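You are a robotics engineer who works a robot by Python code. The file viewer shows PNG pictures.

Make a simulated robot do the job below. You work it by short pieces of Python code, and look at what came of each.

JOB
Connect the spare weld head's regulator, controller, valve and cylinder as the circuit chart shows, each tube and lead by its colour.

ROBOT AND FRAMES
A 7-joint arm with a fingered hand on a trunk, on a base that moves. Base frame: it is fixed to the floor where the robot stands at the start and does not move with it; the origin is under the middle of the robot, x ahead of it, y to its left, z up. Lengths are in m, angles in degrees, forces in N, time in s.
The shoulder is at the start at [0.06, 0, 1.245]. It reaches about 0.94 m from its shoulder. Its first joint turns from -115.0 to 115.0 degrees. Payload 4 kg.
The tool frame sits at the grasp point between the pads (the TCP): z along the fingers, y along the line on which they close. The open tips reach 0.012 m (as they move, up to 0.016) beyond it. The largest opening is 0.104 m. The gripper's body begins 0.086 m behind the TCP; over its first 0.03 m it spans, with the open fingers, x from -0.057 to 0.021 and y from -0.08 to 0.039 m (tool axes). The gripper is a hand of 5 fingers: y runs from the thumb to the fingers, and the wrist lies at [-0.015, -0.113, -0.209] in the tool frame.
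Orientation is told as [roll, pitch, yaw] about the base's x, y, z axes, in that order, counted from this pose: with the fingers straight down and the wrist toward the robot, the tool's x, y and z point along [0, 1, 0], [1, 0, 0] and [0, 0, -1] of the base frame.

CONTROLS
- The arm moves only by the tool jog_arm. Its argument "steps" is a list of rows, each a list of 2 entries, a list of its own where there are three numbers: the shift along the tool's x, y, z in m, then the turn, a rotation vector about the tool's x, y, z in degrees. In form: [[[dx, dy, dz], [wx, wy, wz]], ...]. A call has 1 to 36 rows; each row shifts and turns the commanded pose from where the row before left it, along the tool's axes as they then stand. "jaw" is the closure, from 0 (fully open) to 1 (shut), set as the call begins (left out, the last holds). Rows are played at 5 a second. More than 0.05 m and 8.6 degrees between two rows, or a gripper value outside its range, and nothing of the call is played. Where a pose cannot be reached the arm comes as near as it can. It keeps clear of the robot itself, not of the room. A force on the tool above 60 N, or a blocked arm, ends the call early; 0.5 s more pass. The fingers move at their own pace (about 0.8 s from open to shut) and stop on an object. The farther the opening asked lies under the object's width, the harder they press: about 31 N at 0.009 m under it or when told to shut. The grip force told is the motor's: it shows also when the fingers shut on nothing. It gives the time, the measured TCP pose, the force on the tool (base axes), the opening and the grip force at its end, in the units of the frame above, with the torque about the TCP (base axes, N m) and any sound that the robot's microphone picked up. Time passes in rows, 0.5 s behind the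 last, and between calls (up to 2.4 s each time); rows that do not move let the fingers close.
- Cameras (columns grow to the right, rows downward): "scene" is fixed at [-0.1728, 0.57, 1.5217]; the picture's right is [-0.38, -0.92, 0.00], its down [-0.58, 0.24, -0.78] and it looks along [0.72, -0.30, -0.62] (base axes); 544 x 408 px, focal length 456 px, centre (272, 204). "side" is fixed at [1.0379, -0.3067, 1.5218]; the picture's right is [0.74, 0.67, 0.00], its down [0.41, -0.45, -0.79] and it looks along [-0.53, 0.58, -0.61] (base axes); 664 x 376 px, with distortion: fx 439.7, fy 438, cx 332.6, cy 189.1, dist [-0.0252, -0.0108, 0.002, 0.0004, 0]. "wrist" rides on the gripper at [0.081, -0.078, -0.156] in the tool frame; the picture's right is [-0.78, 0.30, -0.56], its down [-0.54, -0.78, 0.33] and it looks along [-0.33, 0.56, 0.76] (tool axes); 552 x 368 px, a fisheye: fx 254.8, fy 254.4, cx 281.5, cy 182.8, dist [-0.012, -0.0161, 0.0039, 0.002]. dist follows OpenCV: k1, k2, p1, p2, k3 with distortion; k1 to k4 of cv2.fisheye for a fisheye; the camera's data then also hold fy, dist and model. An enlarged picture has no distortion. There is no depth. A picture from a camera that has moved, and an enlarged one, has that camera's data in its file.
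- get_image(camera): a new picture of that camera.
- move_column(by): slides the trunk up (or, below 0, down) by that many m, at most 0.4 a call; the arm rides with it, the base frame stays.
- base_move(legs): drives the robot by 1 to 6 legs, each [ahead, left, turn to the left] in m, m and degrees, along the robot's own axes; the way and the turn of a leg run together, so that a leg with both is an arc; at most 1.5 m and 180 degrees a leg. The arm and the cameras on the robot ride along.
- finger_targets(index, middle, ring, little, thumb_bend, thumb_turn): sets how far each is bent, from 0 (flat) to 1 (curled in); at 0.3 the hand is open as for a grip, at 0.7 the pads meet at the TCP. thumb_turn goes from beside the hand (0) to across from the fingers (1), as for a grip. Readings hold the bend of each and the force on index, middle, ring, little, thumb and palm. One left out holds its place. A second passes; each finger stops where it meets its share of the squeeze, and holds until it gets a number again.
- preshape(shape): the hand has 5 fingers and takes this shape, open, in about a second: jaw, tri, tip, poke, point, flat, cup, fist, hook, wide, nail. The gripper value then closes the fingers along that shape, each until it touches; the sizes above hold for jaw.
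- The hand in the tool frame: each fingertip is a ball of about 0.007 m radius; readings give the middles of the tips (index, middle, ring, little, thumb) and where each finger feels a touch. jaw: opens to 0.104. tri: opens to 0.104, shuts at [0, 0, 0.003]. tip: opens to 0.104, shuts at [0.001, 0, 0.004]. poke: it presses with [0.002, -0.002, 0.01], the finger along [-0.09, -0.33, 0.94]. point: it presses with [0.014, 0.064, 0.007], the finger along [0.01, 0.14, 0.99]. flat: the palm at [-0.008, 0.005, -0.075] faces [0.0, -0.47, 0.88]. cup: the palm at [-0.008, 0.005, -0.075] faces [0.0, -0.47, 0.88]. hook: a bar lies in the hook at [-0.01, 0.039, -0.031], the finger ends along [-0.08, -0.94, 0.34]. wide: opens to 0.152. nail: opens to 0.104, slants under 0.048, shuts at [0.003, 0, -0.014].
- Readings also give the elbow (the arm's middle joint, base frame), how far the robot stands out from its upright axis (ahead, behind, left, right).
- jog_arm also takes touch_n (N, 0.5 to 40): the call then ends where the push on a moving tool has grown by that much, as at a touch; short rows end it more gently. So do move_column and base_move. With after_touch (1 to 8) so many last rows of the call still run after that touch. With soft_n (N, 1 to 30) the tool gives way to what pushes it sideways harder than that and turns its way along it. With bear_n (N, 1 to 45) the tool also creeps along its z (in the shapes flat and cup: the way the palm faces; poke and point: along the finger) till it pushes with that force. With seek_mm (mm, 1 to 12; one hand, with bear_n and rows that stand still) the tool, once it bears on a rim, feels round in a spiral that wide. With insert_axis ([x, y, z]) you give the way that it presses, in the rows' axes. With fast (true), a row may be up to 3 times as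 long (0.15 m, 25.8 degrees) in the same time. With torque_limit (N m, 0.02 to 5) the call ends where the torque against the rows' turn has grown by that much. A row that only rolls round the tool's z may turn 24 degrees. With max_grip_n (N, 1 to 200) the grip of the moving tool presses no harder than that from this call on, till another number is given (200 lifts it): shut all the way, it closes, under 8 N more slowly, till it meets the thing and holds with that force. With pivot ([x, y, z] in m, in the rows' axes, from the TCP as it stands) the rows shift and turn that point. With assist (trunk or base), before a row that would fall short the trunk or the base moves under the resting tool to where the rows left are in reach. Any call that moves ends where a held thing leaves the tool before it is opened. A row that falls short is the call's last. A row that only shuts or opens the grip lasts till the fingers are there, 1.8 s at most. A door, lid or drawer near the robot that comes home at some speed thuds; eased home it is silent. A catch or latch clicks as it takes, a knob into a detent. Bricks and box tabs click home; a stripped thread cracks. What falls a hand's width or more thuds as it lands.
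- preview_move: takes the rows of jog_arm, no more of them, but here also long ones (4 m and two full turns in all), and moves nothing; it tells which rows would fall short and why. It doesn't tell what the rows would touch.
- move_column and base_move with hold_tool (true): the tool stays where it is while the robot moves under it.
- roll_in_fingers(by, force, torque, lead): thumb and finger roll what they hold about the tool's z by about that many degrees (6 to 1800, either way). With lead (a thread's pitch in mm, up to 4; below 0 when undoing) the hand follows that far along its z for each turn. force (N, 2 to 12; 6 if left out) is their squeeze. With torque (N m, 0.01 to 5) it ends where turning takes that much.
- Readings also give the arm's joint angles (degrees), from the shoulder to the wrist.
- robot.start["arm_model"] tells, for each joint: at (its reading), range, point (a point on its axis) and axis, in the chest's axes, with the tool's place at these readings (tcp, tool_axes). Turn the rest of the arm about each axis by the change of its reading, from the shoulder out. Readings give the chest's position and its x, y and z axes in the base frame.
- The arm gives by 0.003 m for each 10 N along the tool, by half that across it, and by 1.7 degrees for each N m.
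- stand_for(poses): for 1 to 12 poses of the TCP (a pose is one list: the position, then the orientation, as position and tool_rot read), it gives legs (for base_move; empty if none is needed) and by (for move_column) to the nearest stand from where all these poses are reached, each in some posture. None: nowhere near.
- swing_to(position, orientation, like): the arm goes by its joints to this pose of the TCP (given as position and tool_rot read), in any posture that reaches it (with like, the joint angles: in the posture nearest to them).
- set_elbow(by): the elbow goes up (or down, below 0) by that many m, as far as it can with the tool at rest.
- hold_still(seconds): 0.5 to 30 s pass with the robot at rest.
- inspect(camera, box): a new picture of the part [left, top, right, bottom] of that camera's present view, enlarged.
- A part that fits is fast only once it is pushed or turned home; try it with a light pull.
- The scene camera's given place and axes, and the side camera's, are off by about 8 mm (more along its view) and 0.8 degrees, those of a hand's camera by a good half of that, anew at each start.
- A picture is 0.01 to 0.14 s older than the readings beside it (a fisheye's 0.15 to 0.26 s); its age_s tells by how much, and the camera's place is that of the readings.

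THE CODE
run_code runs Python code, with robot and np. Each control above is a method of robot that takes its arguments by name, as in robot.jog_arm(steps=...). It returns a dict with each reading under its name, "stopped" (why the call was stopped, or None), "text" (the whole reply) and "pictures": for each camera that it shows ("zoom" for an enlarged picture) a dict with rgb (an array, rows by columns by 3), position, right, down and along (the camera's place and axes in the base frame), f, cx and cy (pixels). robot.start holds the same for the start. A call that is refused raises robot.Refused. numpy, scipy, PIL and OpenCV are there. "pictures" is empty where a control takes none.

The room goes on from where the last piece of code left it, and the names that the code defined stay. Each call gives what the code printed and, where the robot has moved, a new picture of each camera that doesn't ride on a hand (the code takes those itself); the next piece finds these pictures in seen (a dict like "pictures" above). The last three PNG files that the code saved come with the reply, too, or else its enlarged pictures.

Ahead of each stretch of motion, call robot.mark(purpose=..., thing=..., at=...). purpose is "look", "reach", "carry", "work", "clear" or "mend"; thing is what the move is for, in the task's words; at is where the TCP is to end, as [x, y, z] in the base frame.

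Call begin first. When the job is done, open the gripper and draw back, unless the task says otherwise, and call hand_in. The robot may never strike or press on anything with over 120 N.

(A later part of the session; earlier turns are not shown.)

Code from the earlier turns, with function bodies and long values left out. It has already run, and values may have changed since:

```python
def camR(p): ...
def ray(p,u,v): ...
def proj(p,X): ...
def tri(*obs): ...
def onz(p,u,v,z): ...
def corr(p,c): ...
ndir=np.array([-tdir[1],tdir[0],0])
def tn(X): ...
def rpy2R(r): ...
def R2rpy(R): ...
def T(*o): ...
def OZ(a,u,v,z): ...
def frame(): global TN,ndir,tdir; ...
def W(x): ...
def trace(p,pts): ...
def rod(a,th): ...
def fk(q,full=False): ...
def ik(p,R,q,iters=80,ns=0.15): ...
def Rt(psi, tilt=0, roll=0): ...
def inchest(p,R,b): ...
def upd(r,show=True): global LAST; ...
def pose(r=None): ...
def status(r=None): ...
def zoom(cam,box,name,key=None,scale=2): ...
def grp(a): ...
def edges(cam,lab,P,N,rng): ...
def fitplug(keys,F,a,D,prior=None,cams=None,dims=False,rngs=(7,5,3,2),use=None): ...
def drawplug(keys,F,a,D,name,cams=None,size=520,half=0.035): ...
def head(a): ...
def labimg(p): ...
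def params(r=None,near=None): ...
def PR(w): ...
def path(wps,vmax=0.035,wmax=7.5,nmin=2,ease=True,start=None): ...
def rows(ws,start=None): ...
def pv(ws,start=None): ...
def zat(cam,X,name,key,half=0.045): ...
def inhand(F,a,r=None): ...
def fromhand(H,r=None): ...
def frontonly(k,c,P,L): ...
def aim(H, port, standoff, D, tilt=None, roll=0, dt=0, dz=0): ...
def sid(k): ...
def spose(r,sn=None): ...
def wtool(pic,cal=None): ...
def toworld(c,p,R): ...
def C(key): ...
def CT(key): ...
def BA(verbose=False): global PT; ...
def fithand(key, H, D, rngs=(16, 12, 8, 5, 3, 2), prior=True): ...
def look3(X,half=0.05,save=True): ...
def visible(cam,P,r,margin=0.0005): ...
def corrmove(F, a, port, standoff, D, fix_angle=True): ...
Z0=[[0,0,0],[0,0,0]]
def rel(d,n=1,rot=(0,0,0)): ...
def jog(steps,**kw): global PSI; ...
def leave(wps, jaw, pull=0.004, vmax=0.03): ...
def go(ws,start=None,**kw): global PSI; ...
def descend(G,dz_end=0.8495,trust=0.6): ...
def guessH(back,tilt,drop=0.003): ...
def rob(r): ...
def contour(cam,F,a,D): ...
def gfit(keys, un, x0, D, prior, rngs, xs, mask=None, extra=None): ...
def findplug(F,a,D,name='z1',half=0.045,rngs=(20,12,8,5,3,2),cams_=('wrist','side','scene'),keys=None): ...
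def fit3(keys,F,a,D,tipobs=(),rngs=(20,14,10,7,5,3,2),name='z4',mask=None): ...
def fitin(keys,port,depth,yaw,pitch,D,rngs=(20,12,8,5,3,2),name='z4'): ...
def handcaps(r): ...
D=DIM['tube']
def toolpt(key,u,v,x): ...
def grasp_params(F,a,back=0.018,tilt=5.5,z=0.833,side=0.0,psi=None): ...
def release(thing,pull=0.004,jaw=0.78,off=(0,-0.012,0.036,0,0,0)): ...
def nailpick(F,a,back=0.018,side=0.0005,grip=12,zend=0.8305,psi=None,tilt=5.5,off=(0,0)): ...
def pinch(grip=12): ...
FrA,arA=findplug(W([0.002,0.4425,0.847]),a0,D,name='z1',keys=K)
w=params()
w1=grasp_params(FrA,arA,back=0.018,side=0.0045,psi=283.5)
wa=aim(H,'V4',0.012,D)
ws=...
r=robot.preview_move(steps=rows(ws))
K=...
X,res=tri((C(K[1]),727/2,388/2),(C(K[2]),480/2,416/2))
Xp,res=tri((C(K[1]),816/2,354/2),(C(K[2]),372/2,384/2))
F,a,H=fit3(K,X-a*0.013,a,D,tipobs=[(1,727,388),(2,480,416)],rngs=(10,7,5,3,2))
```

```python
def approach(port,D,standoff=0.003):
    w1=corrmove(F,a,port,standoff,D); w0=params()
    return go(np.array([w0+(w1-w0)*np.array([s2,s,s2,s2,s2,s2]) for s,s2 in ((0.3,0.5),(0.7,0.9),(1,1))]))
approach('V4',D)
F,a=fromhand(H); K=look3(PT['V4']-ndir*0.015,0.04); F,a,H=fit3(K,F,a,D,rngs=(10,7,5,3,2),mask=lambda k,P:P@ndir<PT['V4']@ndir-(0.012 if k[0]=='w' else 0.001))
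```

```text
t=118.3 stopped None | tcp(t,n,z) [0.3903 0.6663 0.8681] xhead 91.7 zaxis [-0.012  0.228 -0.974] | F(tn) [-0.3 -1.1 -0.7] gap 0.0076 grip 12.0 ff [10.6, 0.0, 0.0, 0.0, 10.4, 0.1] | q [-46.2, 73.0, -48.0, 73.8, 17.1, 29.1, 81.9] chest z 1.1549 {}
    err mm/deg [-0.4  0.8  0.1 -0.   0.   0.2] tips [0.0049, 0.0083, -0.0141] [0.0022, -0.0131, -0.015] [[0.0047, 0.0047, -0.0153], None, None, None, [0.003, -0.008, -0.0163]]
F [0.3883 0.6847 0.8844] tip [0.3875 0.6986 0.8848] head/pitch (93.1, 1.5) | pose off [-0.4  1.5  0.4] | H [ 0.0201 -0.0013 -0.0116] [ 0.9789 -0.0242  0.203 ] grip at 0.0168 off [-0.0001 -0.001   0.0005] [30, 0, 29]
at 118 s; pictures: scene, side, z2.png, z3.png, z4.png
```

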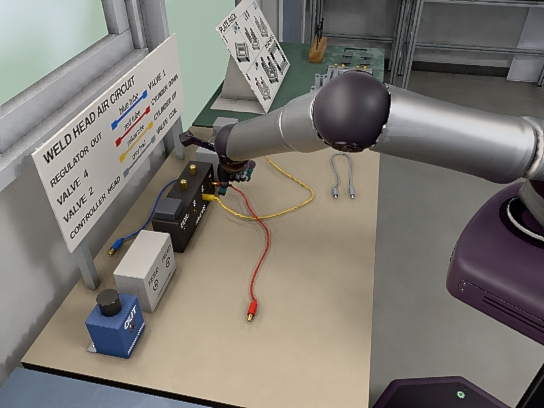

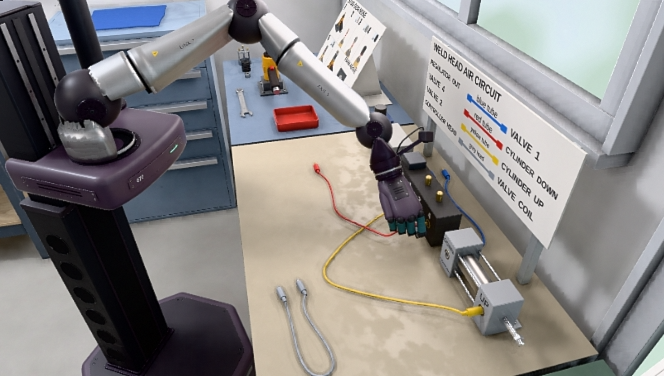

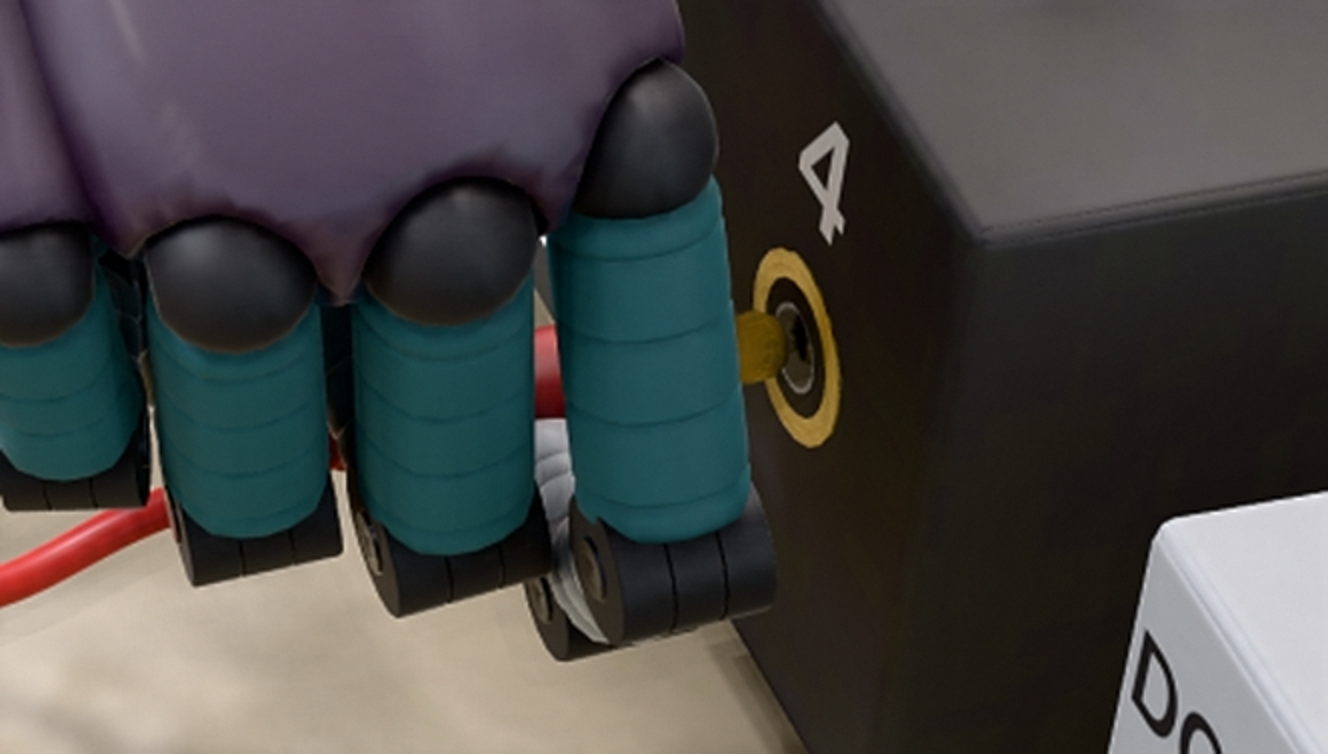

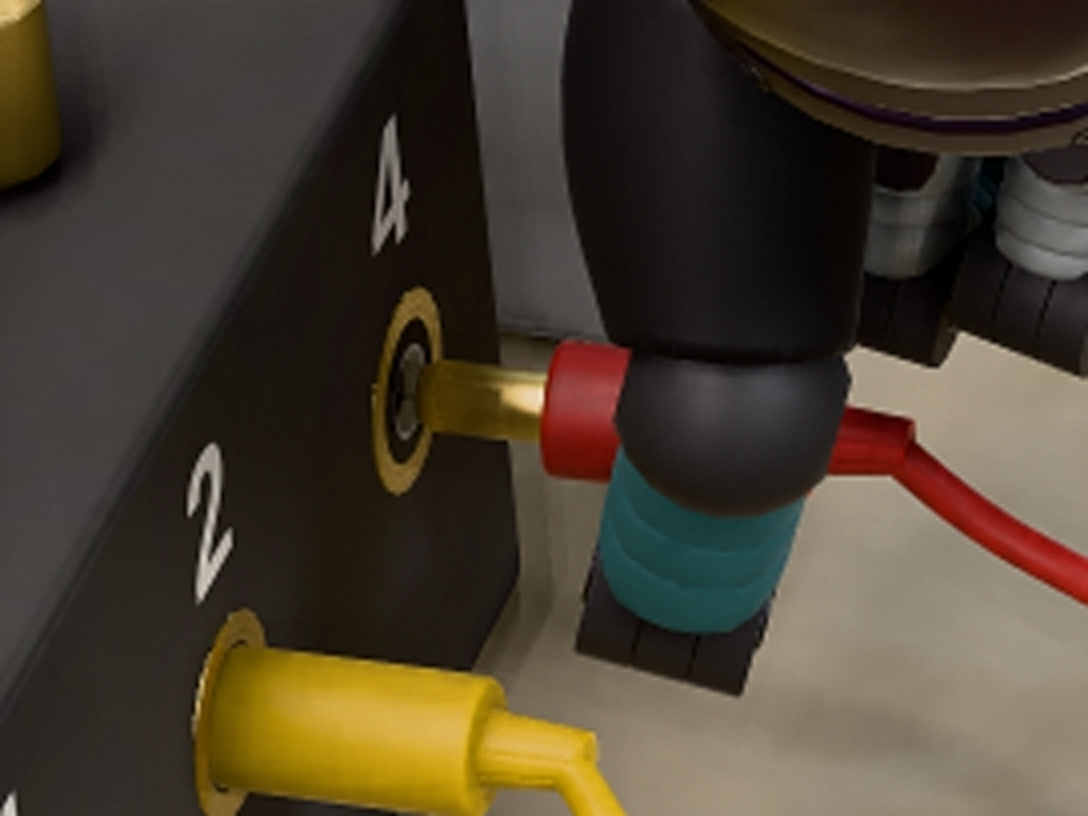

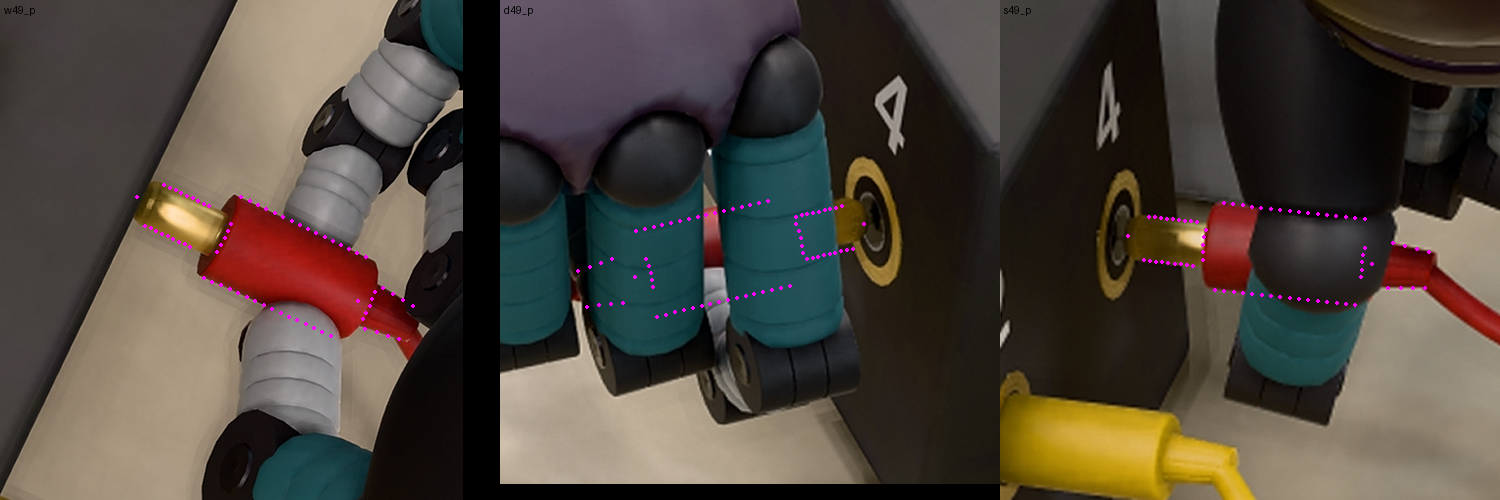

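```python
def slidein(port,D,thing,total=0.0145,touch=6):
    G=F-a*0.017; e=tn(PT[port])-tn(G); tip=tn(F+a*D['lp']); gap=tn(PT[port])[1]-tip[1]; et=tn(PT[port])-tip
    w=params(); robot.mark(purpose='work',thing=thing,at=W(w[:3]+[e[0],gap+D['lp'],e[2]]).round(3).tolist())
    first=np.array([et[0]*0.8,gap+0.001,et[2]*0.8]); rest=np.array([e[0],gap+total,e[2]])-first
    print('gap',gap,'first',first,'rest',rest)
    st=rel(first,2)+rel(rest*[0.7,0.33,0.7],2)+rel(rest*[0.3,0.67,0.3],4)
    r=jog(st,touch_n=touch); w2=params(); dep=w2[1]-w[1]-gap
    print('depth about %.1f mm'%(dep*1e3)); return r,dep
r,dep=slidein('V4',D,'red tube plug into VALVE 4')
K=look3(PT['V4']-ndir*0.015,0.04)
```

```text
gap 0.001560405265473297 first [-0.0001  0.0026  0.0003] rest [-0.0017  0.0135  0.0009]
t=120.6 stopped stopped in row 8: the force on the tool changed by as much as was asked; the commanded pose now lies on the row's line, as far along as the tool got | tcp(t,n,z) [0.3896 0.677  0.8692] xhead 91.6 zaxis [-0.012  0.226 -0.974] | F(tn) [ 2.  -2.  -0.2] gap 0.0082 grip 12.3 ff [11.3, 0.0, 0.0, 0.0, 9.5, 0.0] | q [-45.6, 74.0, -48.2, 70.9, 17.1, 30.9, 82.6] chest z 1.1549 {}
    tips [0.0054, 0.0101, -0.0145] [0.0022, -0.0131, -0.015] ['touch: [[0.0039, 0.0067, -0.0152], -, -, -, [0.0034, -0.0084, -0.0163]]']
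depth about 9.1 mm
at 121 s; pictures: scene, side, z1.png, z2.png, z3.png
```

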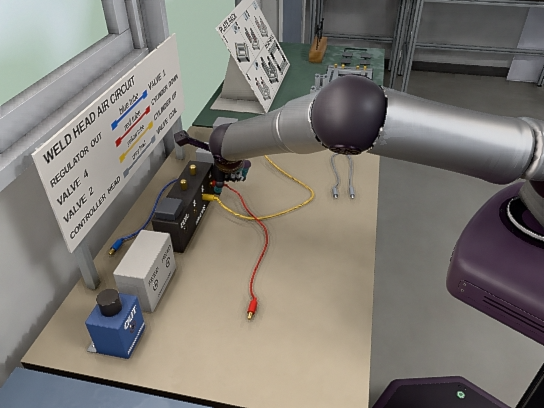

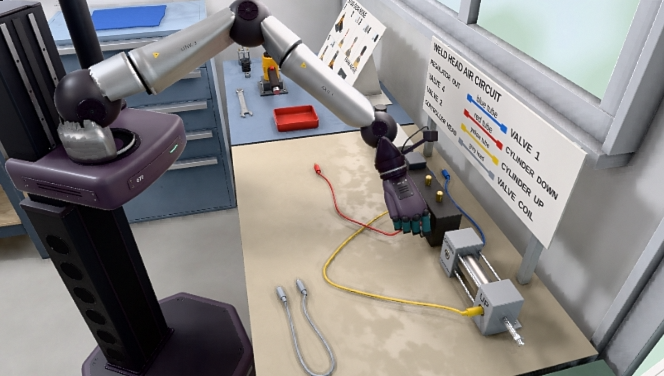

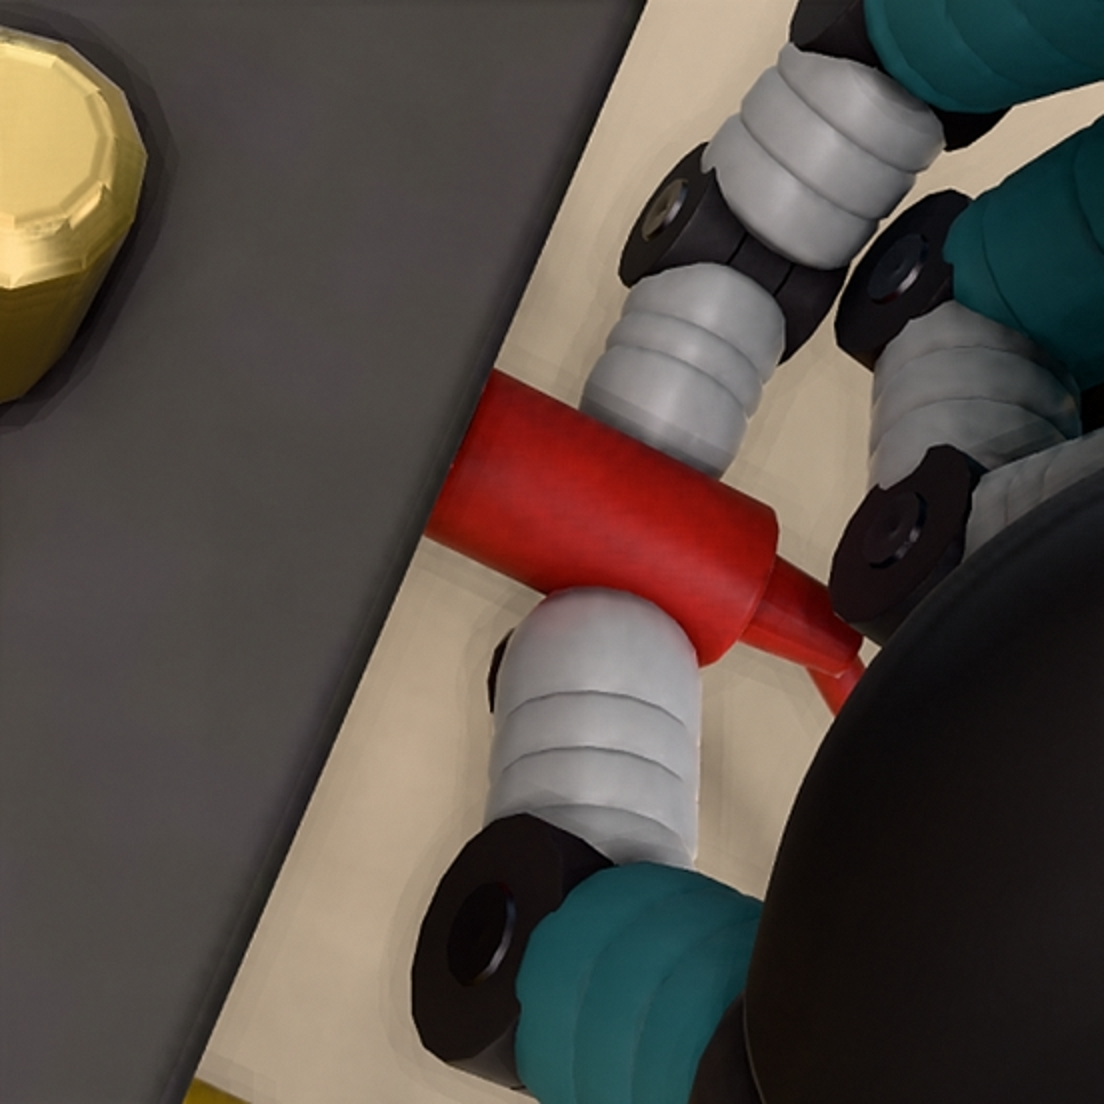

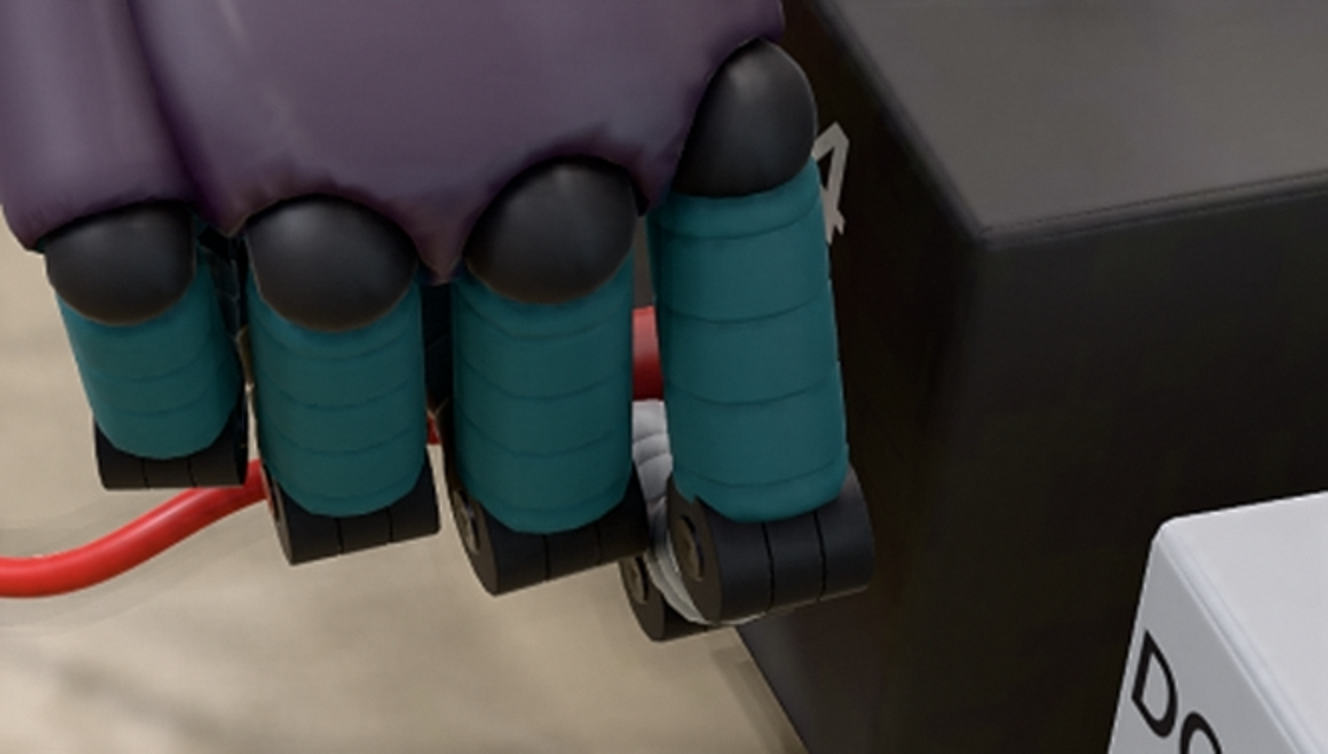

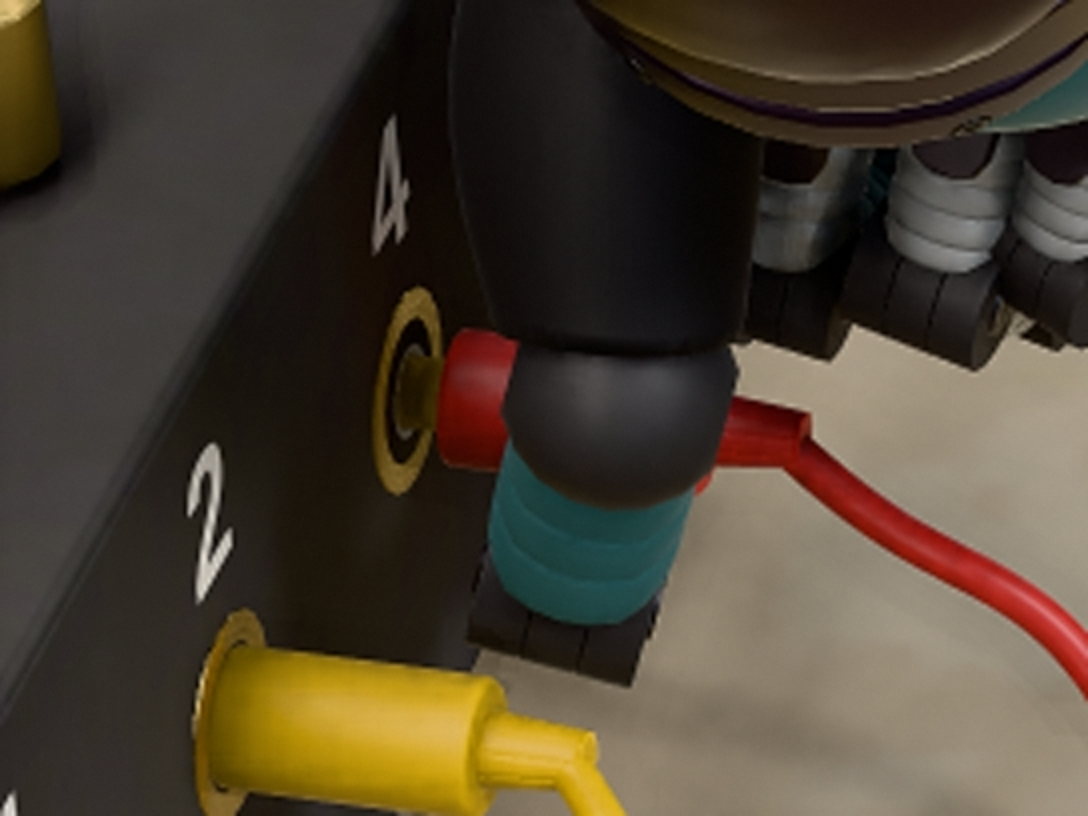

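```python
robot.mark(purpose='work',thing='press red plug home in VALVE 4',at=W(params()[:3]+[0,0.005,0]).round(3).tolist())
r=jog(rel([0.0003,0.012,0.0008],7),touch_n=14)
K=look3(PT['V4']-ndir*0.015,0.04)
```

```text
t=122.6 stopped None | tcp(t,n,z) [0.3896 0.6875 0.8678] xhead 91.2 zaxis [-0.014  0.225 -0.974] | F(tn) [ 0.8 -8.7 -2. ] gap 0.0065 grip 12.2 ff [10.1, 0.0, 0.0, 0.0, 9.6, 0.0] | q [-44.7, 75.1, -48.3, 67.9, 17.0, 32.7, 83.2] chest z 1.1547 {}
    tips [0.0052, 0.0089, -0.0155] [0.0034, -0.0131, -0.0158] ['touch: [[0.0051, 0.0055, -0.0153], -, -, -, [0.0034, -0.009, -0.016]]']
at 123 s; pictures: scene, side, z1.png, z2.png, z3.png
```

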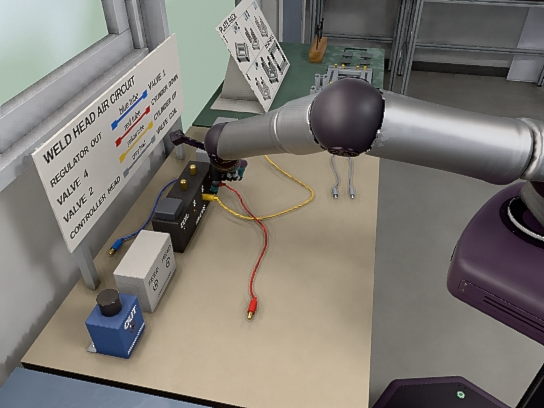

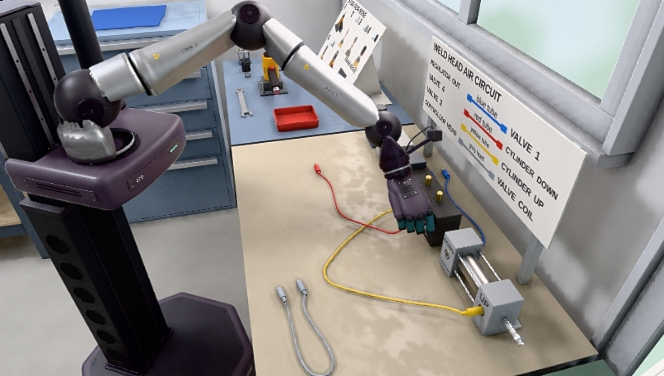

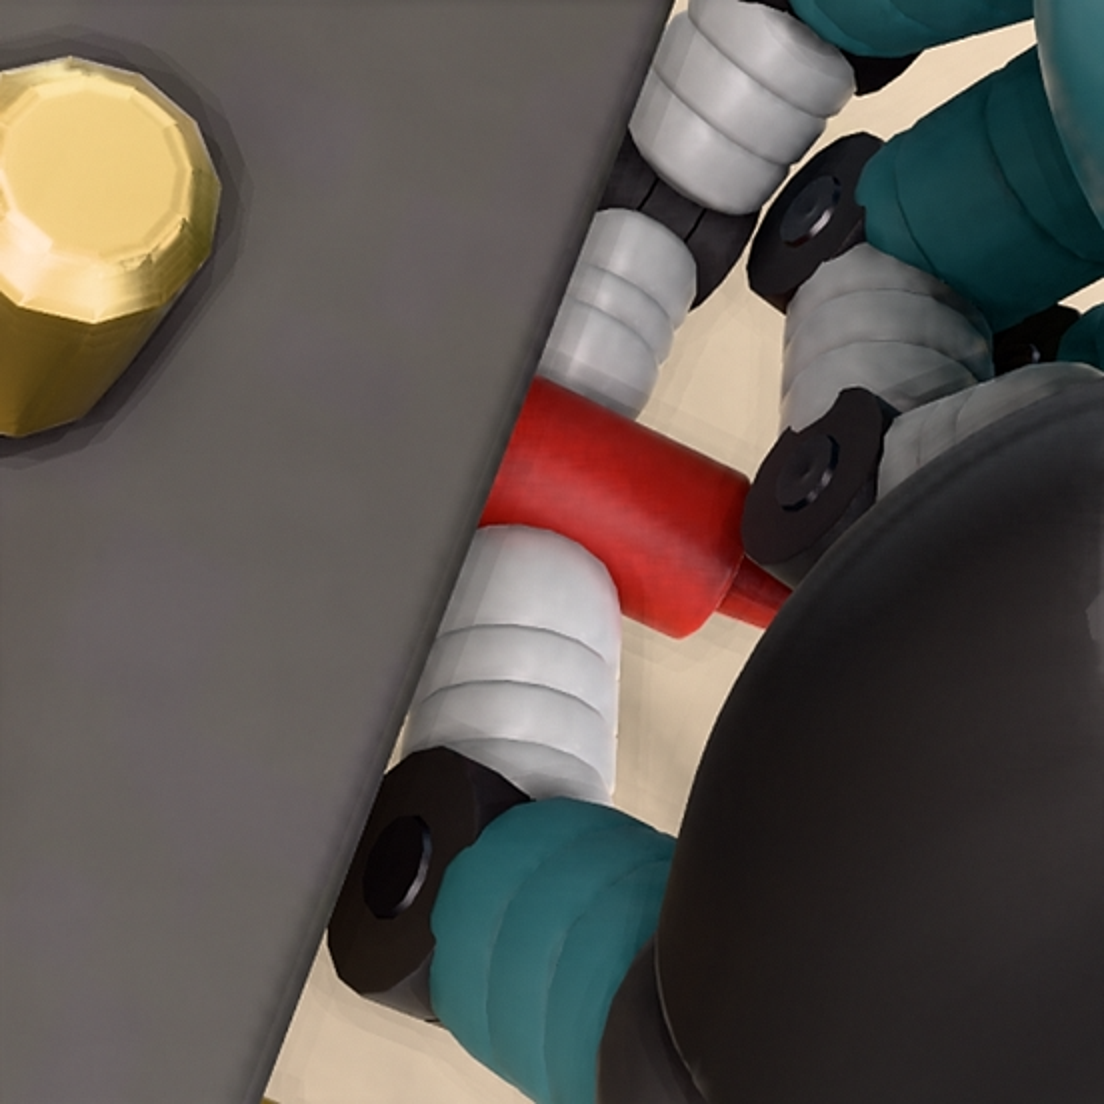

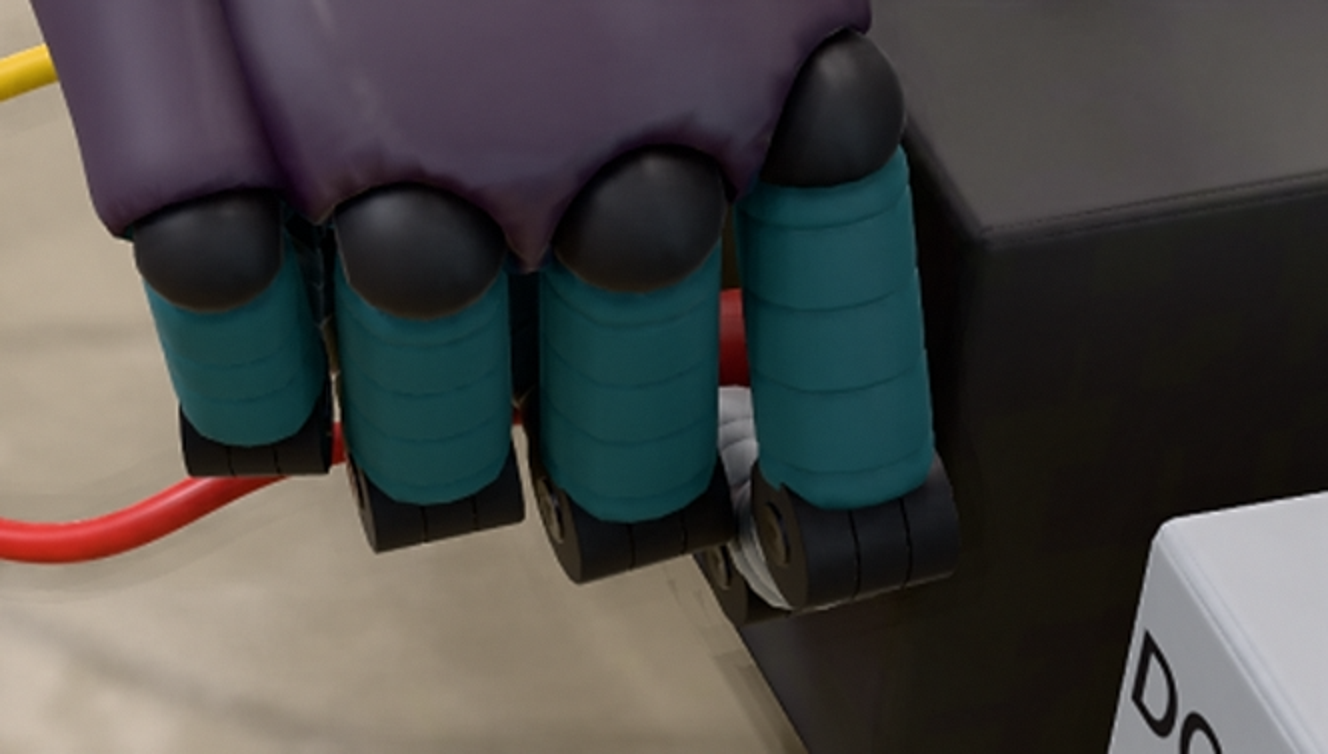

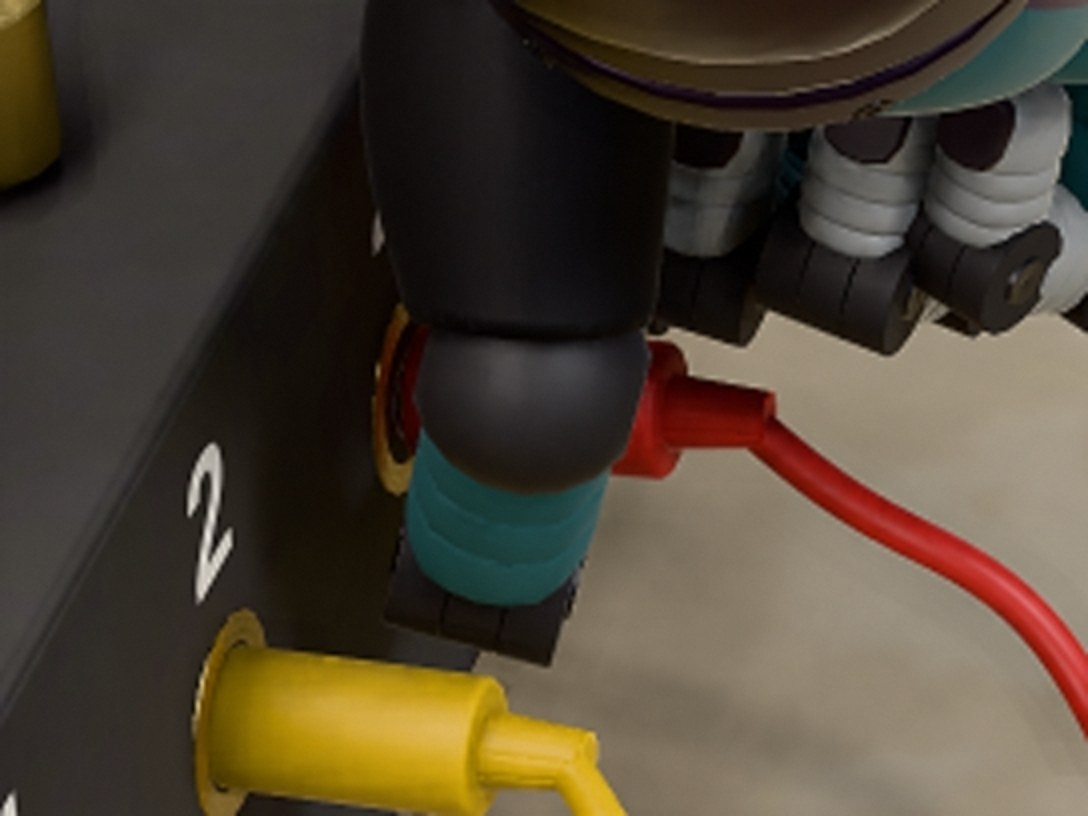

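```python
x,F2,a2=fitin(K,'V4',0.0125,0,0,D,rngs=(7,5,3,2),name=None)
r=jog(rel([0,0,0.0008])+rel([0.0,0.005,0.0004],4),jaw=1.0,max_grip_n=22,touch_n=10)
K=look3(PT['V4']-ndir*0.015,0.04)
x,F2,a2=fitin(K,'V4',0.014,0,0,D,rngs=(7,5,3,2),name=None)
```

```text
depth 12.3 mm yaw 1.6 pitch -1.3 tail [0.3886 0.6625 0.8861] pose off [-0.2 -0.  -0.1] [7, 0, 14]
t=124.0 stopped None | tcp(t,n,z) [0.3902 0.6895 0.8671] xhead 91.2 zaxis [-0.014  0.223 -0.975] | F(tn) [  0.6 -14.1  -1.7] gap 0.0048 grip 22.0 ff [19.1, 0.0, 0.0, 0.0, 19.6, 0.1] | q [-44.5, 75.4, -48.4, 66.9, 17.0, 33.4, 83.4] chest z 1.1547 {'heard': 'snap'}
    tips [0.003, 0.0093, -0.0131] [0.0018, -0.0125, -0.0166] ['touch: [[0.0034, 0.0055, -0.0134], -, -, -, [0.0013, -0.0082, -0.0159]]', 'heard: snap']
depth 14.1 mm yaw 2.6 pitch 0.0 tail [0.3893 0.6644 0.8852] pose off [-0.2 -0.  -0.1] [11, 0, 13]
at 124 s; pictures: scene, side, z1.png, z2.png, z3.png
```

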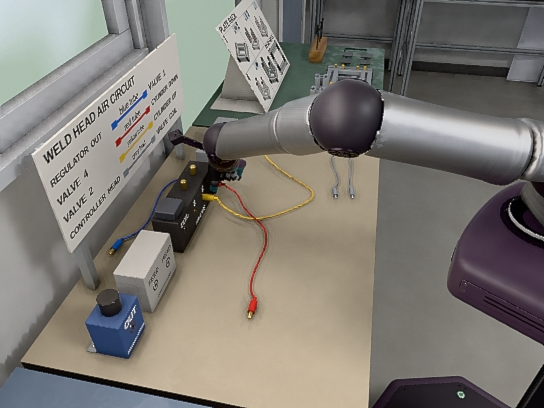

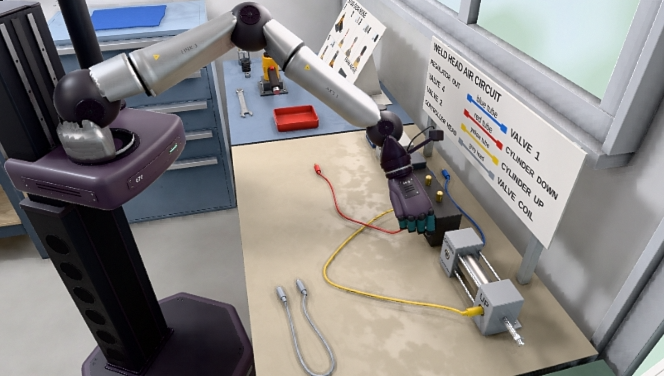

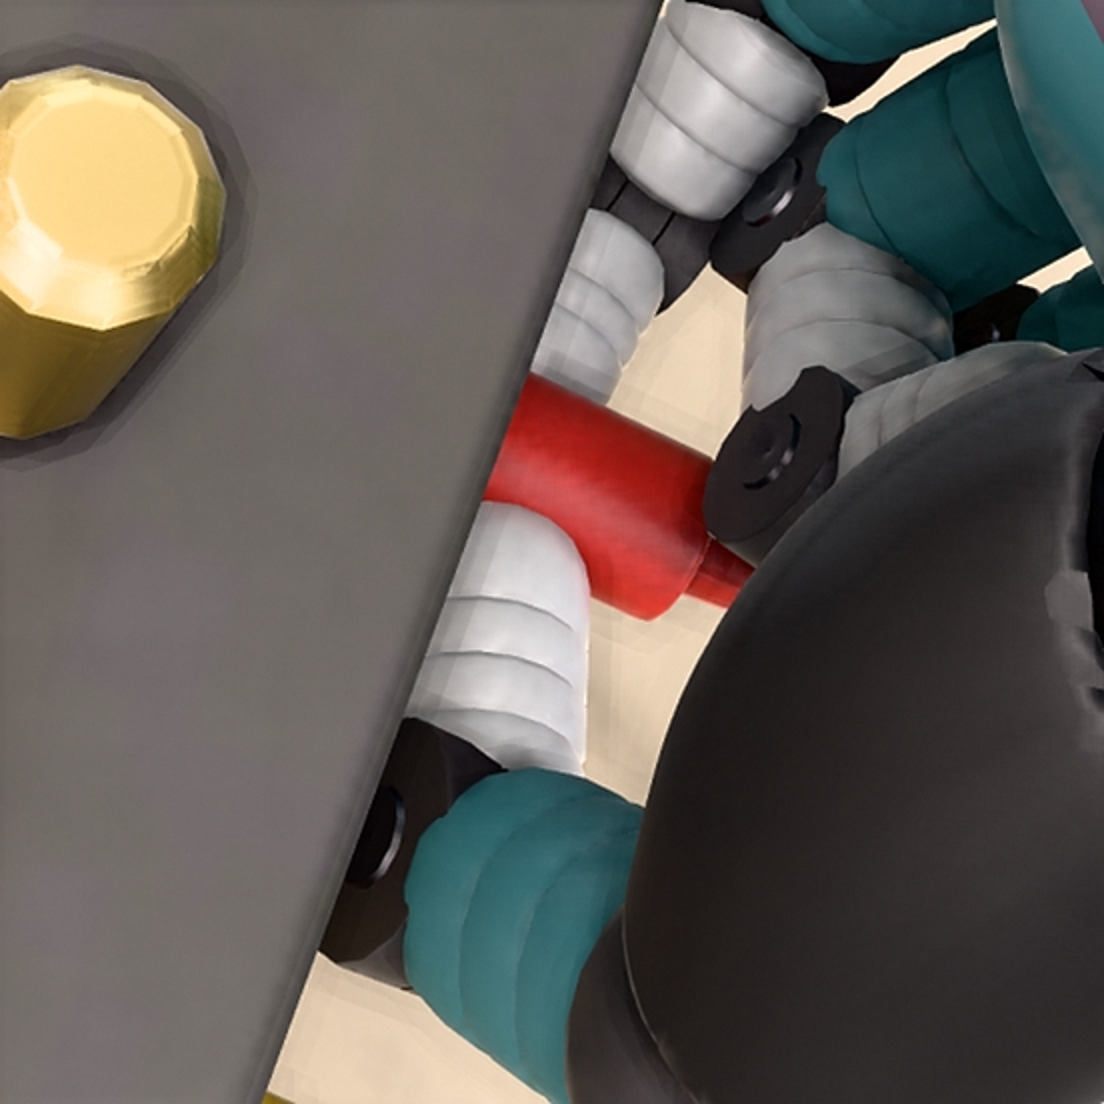

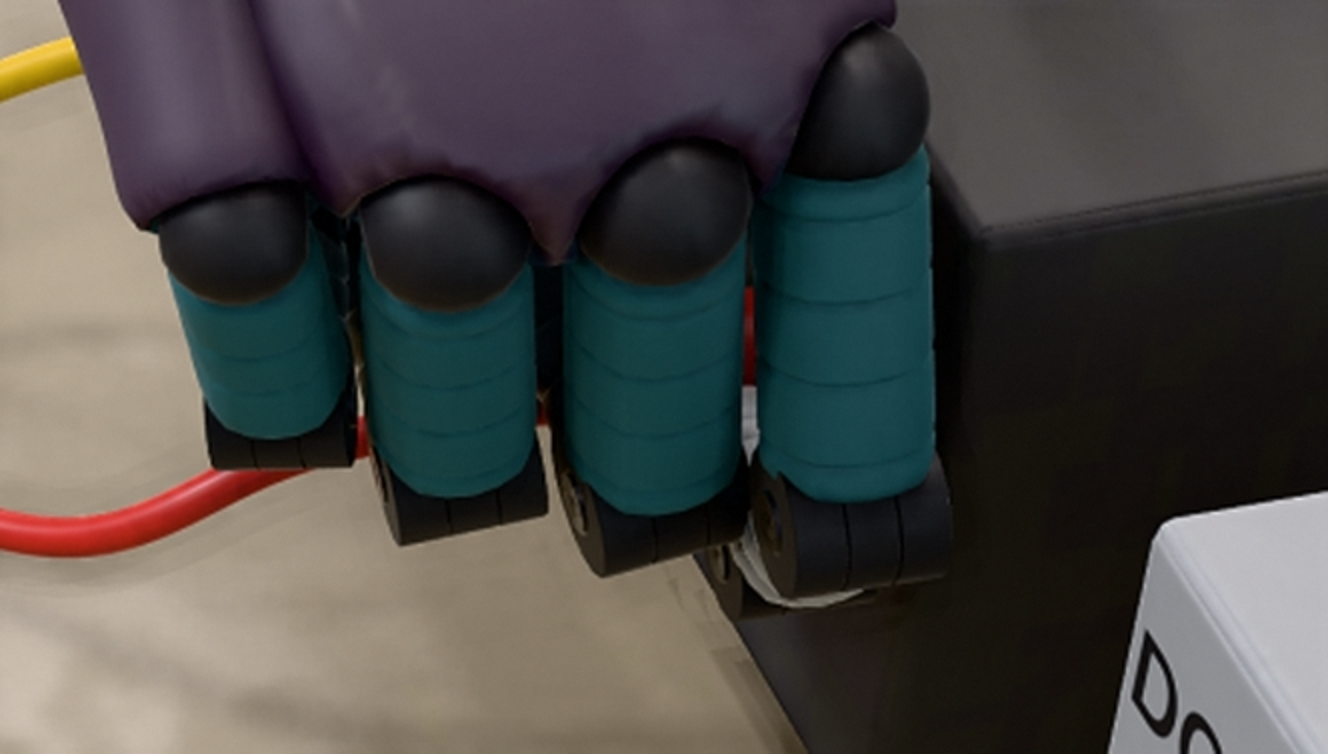

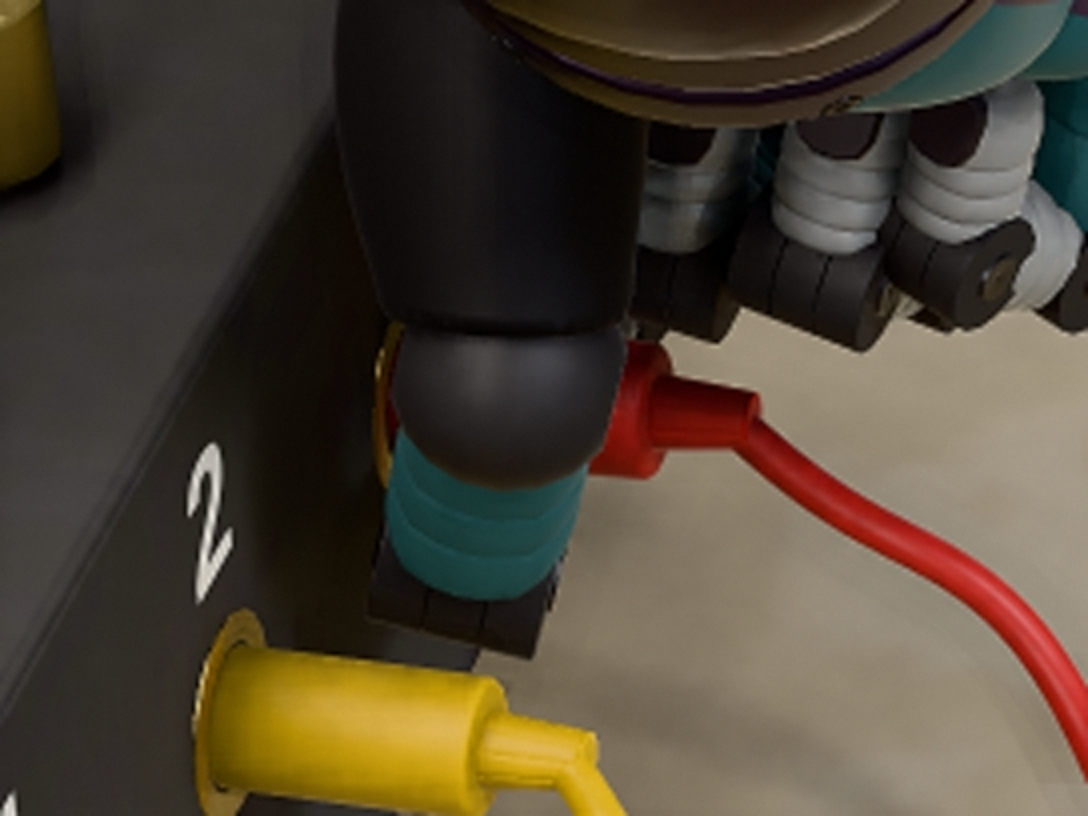

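```python
robot.mark(purpose='work',thing='light pull on red plug in VALVE 4',at=W(params()[:3]+[0,-0.005,0]).round(3).tolist())
r=jog(rel([0,-0.0115,0],5)+[Z0]*2,jaw=1.0,max_grip_n=14)
print('pull',tn(r['mean force']))
K=look3(PT['V4']-ndir*0.015,0.04,save=False)
x,F2,a2=fitin(K,'V4',0.014,0,0,D,rngs=(7,5,3,2),name='z1')
sc=robot.get_image(camera='scene')['pictures']['scene']; cs=corr(sc,'s')
t1=onz(cs,250,321,0.847); t2=onz(cs,254,299,0.847); print(tn(t1),tn(t2))
aB=(t1-t2)/np.linalg.norm(t1-t2)
FrB,arB=findplug(t1-aB*0.012,aB,D,name='z2',cams_=('side','scene'))
```

```text
t=125.6 stopped None | tcp(t,n,z) [0.3886 0.6852 0.8694] xhead 91.6 zaxis [-0.014  0.228 -0.974] | F(tn) [ 2.9  3.3 -3.9] gap 0.0047 grip 14.3 ff [14.8, 0.0, 0.1, 0.1, 12.3, 0.1] | q [-45.1, 74.4, -48.2, 69.0, 17.0, 32.0, 82.8] chest z 1.154 {}
    tips [0.0031, 0.009, -0.0134] [0.006, -0.0119, -0.0153] ['mean force: [2.65, 1.2, -3.69]', 'touch: [[0.0047, 0.005, -0.0141], -, -, -, [0.004, -0.008, -0.0152]]']
pull [ 1.5032  2.4906 -3.69  ]
depth 12.9 mm yaw 0.0 pitch -1.1 tail [0.3875 0.6631 0.886 ] pose off [0. 0. 0.] [8, 0, 10]
[0.0421 0.5179 0.847 ] [0.0931 0.5229 0.847 ]
plug F [0.0607 0.5208 0.8469] (-179.0, 0.0) pose off [0. 0. 0.] [60, 62]
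at 126 s; pictures: scene, side, z1.png, z2.png
```

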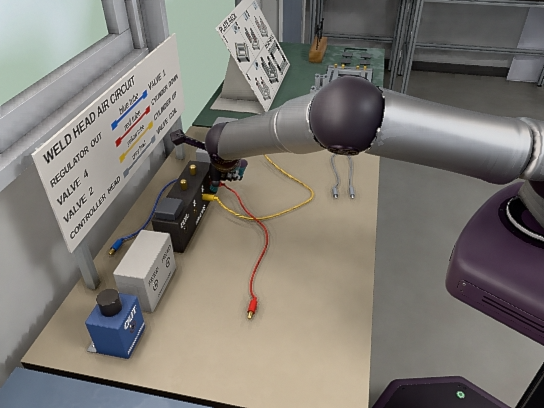

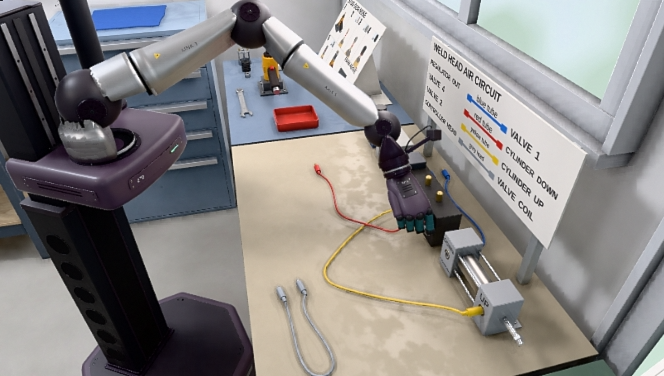

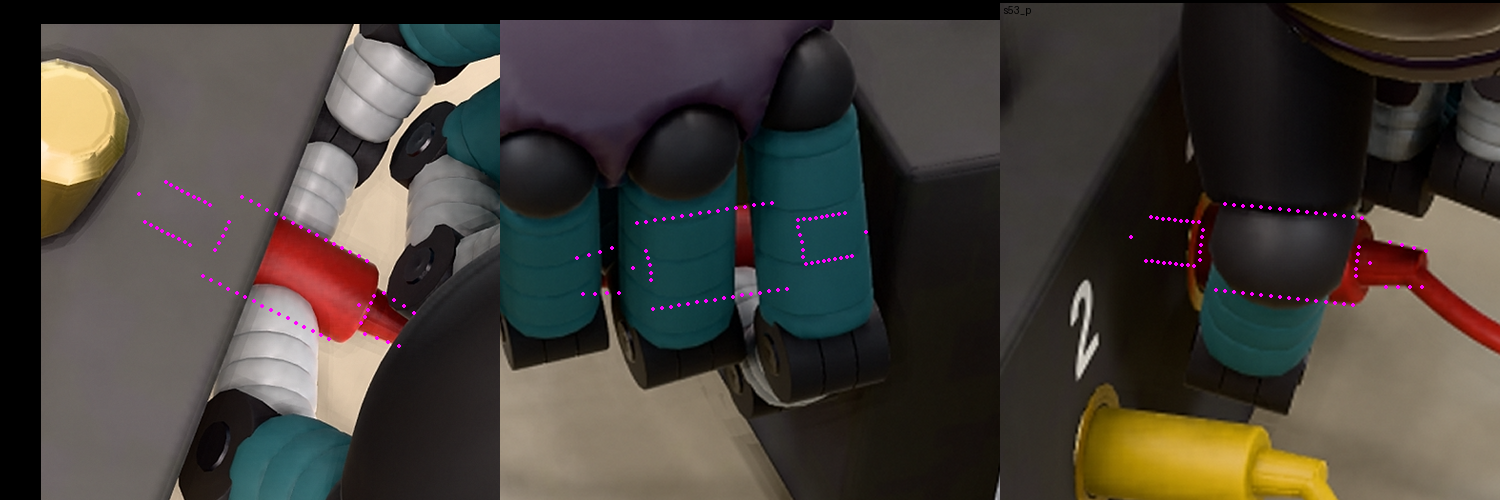

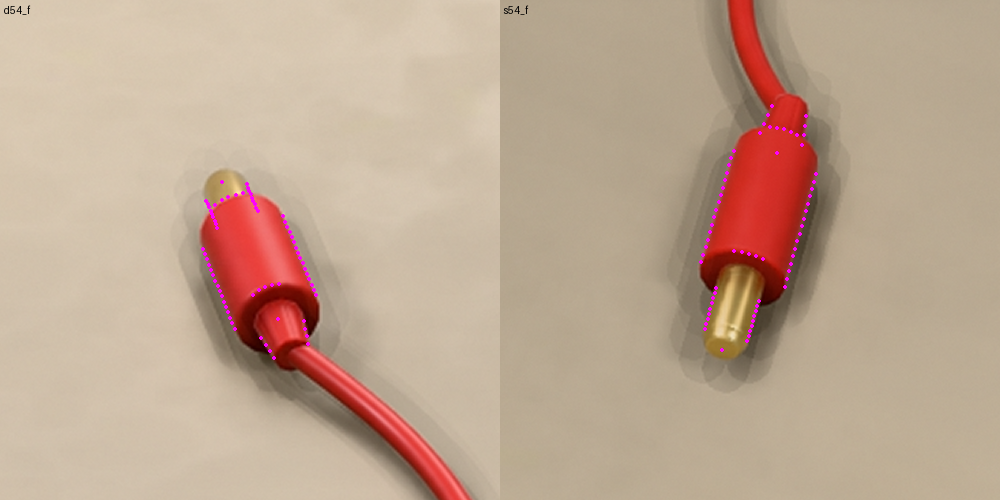

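```python
r=jog(rel([0.0005,-0.003,-0.0015],2)+[Z0]*2)
print('pull',tn(r['mean force']))
K=look3(PT['V4']-ndir*0.015,0.04,save=False)
x,F2,a2=fitin(K,'V4',0.0135,0,0,D,rngs=(7,5,3,2),name='z1')
wg=grasp_params(FrB,arB,side=-0.0005); hover=wg.copy(); hover[2]=0.868; print(wg)
```

```text
t=126.6 stopped None | tcp(t,n,z) [0.3882 0.6844 0.8704] xhead 91.8 zaxis [-0.016  0.226 -0.974] | F(tn) [ 3.2  9.6 -3.9] gap 0.0047 grip 13.9 ff [14.1, 0.1, 0.0, 0.0, 11.4, 0.0] | q [-45.3, 74.2, -48.2, 69.6, 17.0, 31.6, 82.7] chest z 1.154 {}
    tips [0.0031, 0.009, -0.0134] [0.006, -0.0119, -0.0153] ['mean force: [8.02, 5.76, -2.84]', 'touch: [[0.0043, 0.0046, -0.0143], -, -, -, [0.0051, -0.008, -0.0151]]']
pull [ 3.3429  9.291  -2.84  ]
depth 13.4 mm yaw -0.9 pitch -1.0 tail [0.3869 0.6636 0.8858] pose off [-0.4  0.  -0.2] [5, 0, 8]
[  0.08     0.5216   0.833  181.       5.5      0.    ]
at 127 s; pictures: scene, side, z1.png
```

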